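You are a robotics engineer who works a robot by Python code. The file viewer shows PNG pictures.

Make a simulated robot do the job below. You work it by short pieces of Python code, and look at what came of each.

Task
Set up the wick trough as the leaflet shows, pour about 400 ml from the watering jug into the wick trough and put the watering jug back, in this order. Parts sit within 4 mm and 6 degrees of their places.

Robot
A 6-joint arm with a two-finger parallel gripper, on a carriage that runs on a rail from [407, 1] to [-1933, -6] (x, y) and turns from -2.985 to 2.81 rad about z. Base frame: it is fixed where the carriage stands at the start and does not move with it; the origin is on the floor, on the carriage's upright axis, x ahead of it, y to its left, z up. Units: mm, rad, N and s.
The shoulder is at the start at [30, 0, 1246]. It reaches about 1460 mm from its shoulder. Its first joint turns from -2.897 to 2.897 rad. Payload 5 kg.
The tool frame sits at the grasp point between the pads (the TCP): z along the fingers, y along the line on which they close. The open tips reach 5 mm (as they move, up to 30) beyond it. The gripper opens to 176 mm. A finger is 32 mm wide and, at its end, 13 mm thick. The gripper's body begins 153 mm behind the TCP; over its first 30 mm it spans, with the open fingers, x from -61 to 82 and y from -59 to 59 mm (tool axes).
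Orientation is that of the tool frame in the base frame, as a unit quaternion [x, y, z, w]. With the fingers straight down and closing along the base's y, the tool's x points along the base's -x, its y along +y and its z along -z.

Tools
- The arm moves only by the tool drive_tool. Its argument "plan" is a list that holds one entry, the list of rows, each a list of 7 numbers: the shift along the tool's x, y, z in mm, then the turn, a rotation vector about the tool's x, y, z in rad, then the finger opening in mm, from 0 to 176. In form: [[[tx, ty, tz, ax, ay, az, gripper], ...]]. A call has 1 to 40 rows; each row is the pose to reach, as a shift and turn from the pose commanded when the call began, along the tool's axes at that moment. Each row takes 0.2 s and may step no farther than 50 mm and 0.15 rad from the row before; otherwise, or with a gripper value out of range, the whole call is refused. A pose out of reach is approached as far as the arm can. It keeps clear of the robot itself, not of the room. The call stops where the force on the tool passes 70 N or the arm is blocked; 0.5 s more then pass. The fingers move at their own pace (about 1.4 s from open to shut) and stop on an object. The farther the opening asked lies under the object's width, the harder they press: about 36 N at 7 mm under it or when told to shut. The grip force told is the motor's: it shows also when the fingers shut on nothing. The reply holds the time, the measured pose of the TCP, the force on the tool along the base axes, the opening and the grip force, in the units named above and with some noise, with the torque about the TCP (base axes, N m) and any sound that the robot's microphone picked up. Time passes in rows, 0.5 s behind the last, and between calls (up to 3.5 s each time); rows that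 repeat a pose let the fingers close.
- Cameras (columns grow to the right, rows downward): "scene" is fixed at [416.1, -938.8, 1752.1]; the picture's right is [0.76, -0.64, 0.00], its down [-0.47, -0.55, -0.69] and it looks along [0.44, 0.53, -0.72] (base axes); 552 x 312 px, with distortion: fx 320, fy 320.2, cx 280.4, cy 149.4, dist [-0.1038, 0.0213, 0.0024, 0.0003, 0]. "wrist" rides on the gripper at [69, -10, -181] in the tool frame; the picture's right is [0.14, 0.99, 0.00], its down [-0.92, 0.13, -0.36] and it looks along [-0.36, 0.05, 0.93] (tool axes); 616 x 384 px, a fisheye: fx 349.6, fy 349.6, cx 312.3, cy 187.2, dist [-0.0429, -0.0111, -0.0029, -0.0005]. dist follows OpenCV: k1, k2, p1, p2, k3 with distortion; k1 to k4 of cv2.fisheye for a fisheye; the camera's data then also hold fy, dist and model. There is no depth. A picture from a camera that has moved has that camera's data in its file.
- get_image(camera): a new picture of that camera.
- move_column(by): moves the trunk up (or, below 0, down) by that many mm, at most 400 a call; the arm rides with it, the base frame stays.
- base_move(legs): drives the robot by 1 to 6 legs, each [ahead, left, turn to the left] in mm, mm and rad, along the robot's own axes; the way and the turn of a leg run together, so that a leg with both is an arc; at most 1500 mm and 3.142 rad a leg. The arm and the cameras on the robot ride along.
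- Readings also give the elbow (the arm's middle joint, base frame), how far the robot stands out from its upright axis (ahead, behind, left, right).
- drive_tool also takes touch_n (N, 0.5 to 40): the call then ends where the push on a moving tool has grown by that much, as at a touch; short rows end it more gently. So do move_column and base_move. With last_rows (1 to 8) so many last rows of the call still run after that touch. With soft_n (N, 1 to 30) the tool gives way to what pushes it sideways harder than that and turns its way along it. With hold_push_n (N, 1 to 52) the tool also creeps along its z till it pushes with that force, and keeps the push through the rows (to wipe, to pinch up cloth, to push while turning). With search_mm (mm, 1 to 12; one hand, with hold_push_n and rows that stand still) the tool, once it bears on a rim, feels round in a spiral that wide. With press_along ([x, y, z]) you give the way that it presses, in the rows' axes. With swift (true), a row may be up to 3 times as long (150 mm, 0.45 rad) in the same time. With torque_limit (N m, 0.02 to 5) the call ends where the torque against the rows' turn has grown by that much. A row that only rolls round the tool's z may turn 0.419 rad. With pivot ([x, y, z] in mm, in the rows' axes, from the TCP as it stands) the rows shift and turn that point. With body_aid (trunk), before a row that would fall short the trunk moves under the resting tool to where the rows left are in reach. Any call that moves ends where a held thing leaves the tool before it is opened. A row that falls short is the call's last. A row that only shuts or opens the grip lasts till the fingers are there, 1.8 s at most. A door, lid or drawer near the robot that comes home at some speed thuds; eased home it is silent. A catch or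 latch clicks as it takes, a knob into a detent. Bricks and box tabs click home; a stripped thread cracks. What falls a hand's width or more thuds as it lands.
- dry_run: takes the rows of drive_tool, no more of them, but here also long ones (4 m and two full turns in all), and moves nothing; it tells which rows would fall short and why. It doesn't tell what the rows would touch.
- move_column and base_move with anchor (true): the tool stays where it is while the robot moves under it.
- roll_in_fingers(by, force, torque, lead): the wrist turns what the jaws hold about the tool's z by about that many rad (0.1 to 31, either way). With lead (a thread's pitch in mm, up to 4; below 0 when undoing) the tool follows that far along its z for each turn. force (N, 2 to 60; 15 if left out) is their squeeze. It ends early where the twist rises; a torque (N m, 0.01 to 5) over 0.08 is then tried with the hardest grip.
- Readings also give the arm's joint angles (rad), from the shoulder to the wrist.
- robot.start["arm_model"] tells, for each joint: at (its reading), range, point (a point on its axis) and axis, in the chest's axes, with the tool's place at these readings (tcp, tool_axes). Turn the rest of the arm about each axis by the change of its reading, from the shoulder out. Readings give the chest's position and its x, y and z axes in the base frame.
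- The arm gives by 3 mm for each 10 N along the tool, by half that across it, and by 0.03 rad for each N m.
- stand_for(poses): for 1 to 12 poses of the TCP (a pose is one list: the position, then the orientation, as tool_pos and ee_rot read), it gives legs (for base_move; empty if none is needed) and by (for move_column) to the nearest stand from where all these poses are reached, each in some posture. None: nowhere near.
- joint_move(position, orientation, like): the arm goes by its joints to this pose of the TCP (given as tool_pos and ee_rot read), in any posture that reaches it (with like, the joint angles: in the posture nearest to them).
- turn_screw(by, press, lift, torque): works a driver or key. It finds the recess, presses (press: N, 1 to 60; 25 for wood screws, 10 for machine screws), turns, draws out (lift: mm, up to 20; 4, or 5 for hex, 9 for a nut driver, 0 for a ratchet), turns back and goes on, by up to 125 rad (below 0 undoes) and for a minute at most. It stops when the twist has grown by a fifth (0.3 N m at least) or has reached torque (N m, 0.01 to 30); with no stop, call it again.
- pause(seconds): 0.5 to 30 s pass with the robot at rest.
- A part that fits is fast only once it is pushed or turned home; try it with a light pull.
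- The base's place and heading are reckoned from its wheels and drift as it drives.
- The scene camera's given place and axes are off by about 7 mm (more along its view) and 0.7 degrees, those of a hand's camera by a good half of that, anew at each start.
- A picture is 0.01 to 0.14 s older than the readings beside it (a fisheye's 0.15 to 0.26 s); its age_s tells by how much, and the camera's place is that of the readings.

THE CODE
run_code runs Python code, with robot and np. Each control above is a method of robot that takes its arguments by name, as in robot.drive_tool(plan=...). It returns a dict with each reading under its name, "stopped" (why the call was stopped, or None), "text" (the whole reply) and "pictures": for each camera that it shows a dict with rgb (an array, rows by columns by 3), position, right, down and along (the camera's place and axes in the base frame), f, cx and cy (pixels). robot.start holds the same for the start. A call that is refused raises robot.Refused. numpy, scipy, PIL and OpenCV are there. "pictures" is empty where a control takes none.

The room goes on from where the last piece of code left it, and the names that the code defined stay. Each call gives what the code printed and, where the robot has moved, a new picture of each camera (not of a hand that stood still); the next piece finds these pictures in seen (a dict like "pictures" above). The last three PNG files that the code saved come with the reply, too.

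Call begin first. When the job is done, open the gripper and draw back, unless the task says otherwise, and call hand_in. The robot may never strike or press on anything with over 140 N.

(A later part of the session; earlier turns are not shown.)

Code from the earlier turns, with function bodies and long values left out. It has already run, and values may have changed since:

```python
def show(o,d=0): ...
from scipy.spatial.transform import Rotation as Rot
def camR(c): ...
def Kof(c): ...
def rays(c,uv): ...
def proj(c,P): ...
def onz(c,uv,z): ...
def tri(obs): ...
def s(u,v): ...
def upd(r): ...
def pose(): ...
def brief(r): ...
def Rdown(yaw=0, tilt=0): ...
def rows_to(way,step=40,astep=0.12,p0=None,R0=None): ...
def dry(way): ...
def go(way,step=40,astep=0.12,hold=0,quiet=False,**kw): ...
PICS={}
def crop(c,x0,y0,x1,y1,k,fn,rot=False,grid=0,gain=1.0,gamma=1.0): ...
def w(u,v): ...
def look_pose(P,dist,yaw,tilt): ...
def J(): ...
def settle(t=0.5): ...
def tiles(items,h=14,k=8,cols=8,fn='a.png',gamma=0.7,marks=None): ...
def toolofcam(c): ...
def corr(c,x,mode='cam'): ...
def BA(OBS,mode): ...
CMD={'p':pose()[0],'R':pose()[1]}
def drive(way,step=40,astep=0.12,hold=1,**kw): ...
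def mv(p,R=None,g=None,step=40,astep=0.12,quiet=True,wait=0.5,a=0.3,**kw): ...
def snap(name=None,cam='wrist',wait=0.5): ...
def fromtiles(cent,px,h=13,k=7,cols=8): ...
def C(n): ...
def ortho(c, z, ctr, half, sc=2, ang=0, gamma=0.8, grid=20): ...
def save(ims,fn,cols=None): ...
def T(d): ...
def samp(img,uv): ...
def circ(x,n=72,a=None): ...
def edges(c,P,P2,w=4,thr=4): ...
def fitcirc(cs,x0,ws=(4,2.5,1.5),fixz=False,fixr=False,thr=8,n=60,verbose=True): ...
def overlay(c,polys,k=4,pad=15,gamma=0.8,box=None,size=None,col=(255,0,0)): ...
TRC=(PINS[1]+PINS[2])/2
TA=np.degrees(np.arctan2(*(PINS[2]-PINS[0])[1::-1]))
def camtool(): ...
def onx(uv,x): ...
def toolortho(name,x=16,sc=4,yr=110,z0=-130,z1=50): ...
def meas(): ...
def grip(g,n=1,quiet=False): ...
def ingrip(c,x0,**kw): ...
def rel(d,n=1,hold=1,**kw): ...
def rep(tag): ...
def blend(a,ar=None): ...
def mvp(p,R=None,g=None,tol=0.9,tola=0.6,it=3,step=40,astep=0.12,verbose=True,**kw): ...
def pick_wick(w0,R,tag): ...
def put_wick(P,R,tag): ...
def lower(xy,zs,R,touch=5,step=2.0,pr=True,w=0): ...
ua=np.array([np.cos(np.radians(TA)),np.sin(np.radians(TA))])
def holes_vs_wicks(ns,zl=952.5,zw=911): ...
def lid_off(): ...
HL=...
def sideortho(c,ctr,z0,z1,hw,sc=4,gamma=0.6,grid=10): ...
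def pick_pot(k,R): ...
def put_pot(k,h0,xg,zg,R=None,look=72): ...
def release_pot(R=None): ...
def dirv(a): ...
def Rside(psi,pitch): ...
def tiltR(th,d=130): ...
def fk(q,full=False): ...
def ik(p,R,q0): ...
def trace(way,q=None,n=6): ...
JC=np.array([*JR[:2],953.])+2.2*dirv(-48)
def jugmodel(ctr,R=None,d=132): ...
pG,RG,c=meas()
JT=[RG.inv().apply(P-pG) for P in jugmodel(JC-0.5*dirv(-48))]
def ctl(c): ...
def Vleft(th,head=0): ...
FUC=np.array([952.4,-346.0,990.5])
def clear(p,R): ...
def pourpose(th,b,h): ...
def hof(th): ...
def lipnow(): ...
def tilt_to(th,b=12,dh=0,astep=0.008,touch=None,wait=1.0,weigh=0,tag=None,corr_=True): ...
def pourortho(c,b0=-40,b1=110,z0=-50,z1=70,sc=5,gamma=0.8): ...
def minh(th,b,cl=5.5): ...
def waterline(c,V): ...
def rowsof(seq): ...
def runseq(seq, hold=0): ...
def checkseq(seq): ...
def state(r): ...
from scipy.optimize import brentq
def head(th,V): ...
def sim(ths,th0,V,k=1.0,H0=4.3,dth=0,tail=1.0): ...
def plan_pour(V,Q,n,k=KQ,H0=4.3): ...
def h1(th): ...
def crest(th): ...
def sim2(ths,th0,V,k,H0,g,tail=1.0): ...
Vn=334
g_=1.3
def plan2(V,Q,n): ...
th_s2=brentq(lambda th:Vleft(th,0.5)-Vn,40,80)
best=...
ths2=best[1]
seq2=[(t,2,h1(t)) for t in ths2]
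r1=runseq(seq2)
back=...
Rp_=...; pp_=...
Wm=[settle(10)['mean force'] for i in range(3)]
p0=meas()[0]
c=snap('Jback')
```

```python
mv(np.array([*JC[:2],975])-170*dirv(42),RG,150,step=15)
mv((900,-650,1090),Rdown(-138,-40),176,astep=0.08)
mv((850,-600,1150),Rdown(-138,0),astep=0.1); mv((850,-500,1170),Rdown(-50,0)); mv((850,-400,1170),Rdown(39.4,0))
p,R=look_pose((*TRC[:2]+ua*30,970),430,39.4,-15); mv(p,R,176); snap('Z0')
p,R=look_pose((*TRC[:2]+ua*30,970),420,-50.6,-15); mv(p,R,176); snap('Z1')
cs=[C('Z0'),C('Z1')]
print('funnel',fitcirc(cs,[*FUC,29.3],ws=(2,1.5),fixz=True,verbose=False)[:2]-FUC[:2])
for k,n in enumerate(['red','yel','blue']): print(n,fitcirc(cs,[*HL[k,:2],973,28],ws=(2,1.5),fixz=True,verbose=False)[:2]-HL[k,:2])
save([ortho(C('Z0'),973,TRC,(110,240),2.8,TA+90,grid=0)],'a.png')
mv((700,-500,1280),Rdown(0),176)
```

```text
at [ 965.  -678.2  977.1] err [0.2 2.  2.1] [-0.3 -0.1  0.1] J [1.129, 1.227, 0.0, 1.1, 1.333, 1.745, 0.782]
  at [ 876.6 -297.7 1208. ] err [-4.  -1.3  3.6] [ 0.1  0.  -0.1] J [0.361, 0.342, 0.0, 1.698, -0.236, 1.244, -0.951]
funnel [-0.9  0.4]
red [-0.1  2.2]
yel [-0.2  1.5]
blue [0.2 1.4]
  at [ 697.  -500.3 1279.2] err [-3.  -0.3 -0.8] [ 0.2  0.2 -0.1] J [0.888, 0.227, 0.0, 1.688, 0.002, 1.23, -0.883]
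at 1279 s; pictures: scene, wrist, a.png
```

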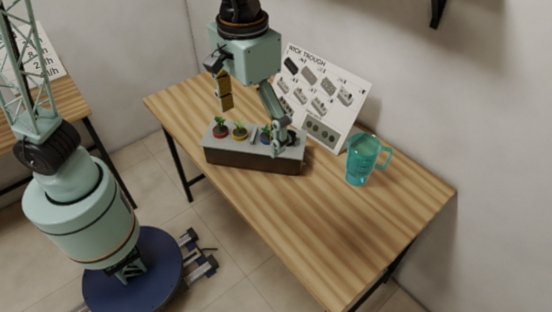

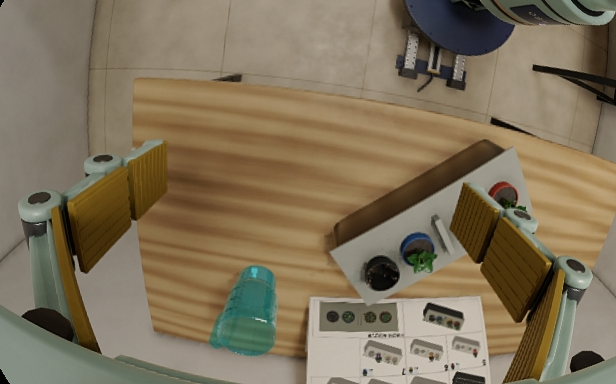

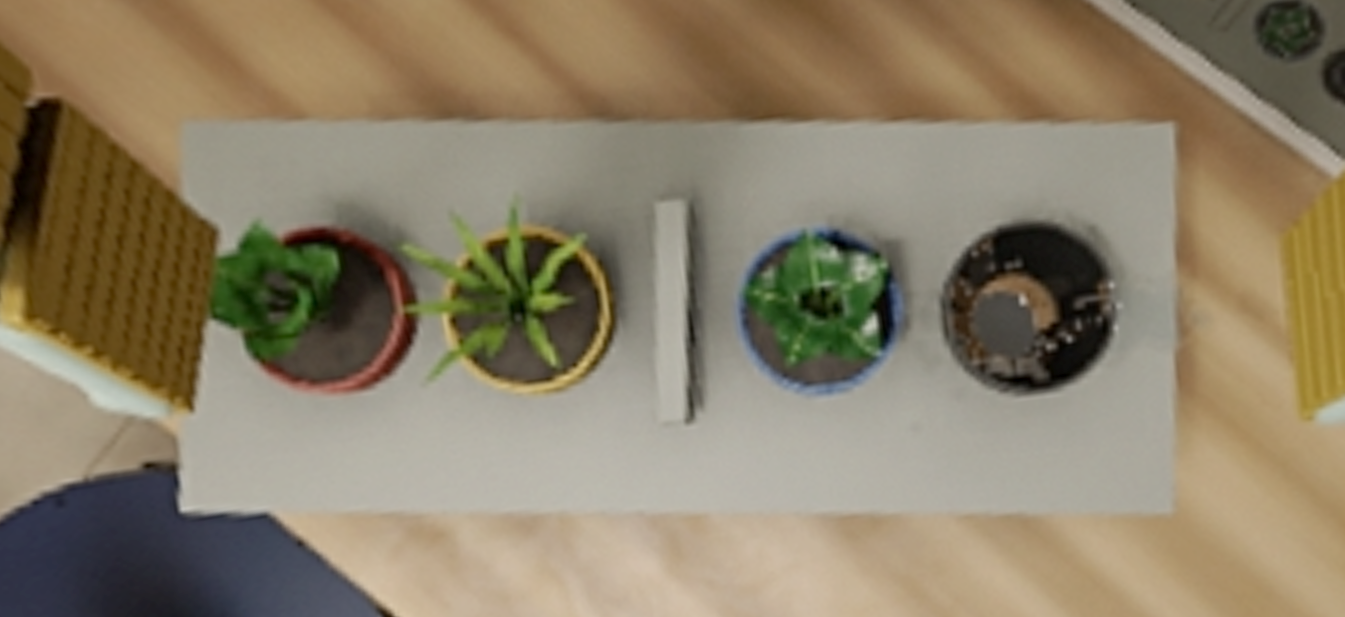

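```python
save([overlay(C(n),[FUC[None]],pad=70,size=620,gamma=0.8) for n in ['Z0','Z1']],'a.png')
crop(PICS['Jback'],0,60,200,280,5,'b.png',gamma=0.8)
```

```text
at 1279 s; pictures: a.png, b.png
```

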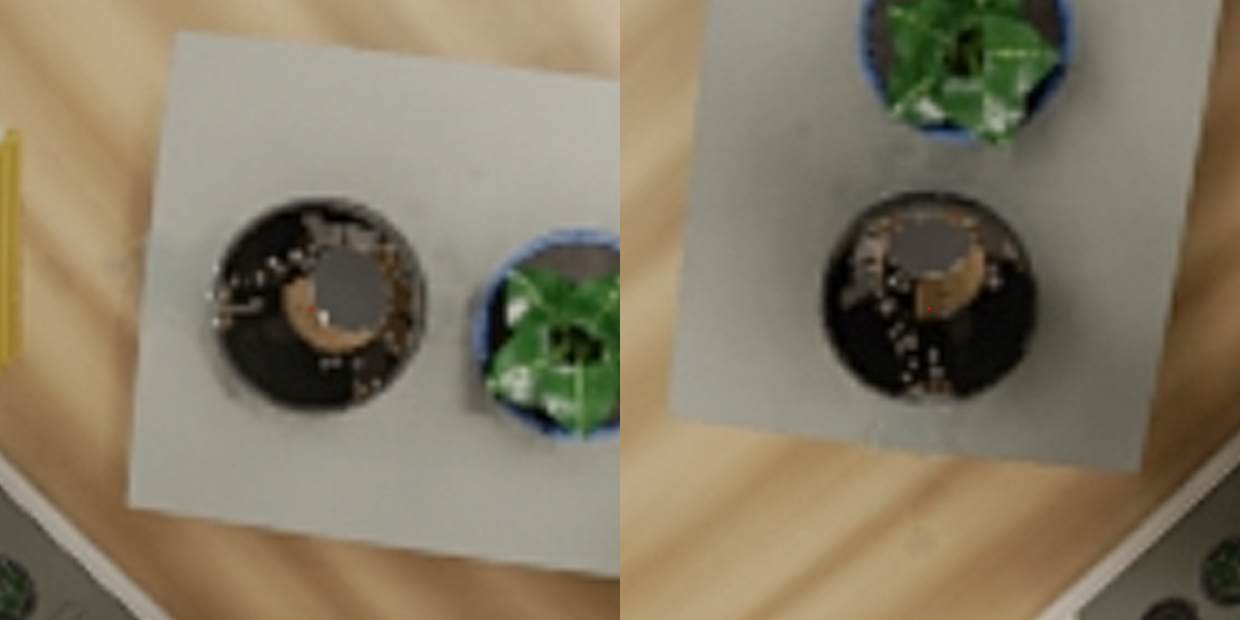

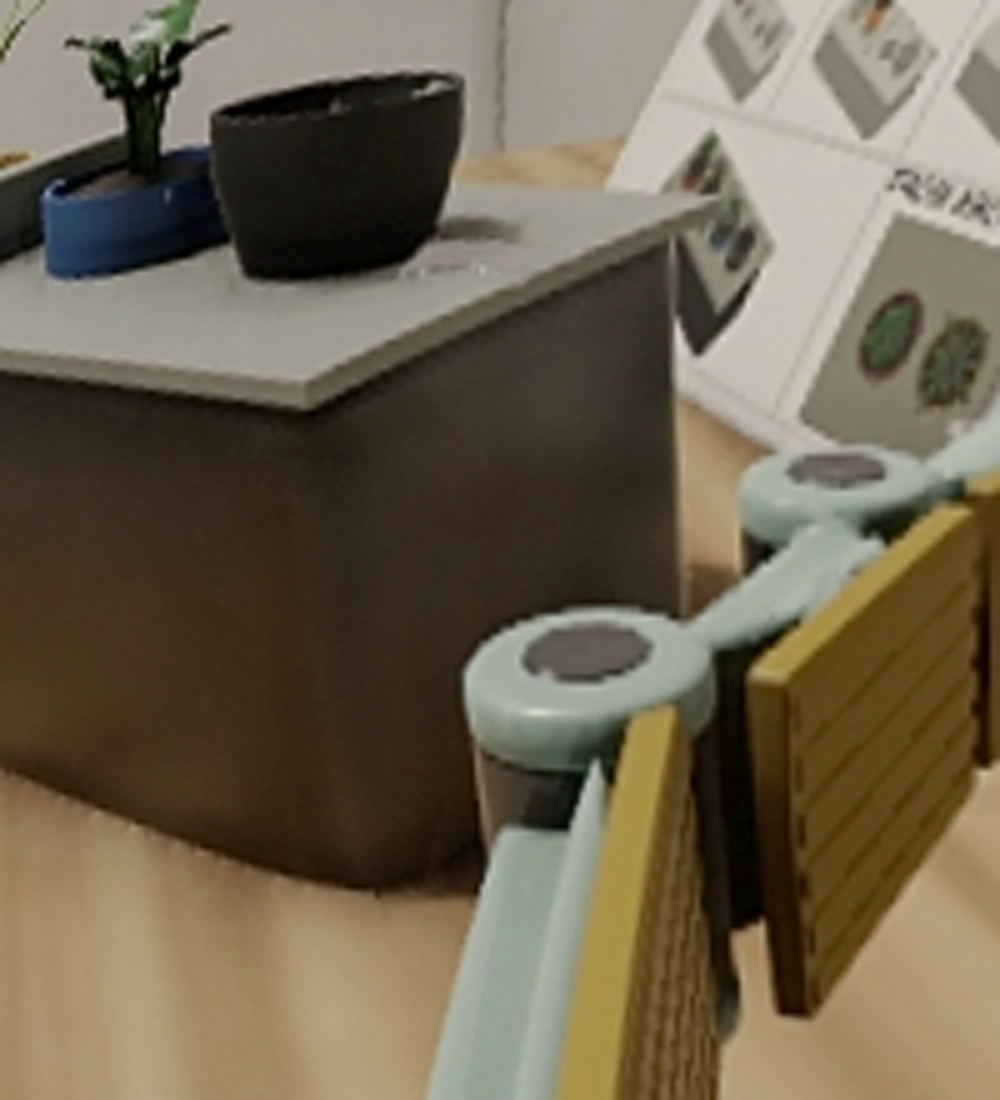

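Request:
hand_in()

```text
Handed in.
```

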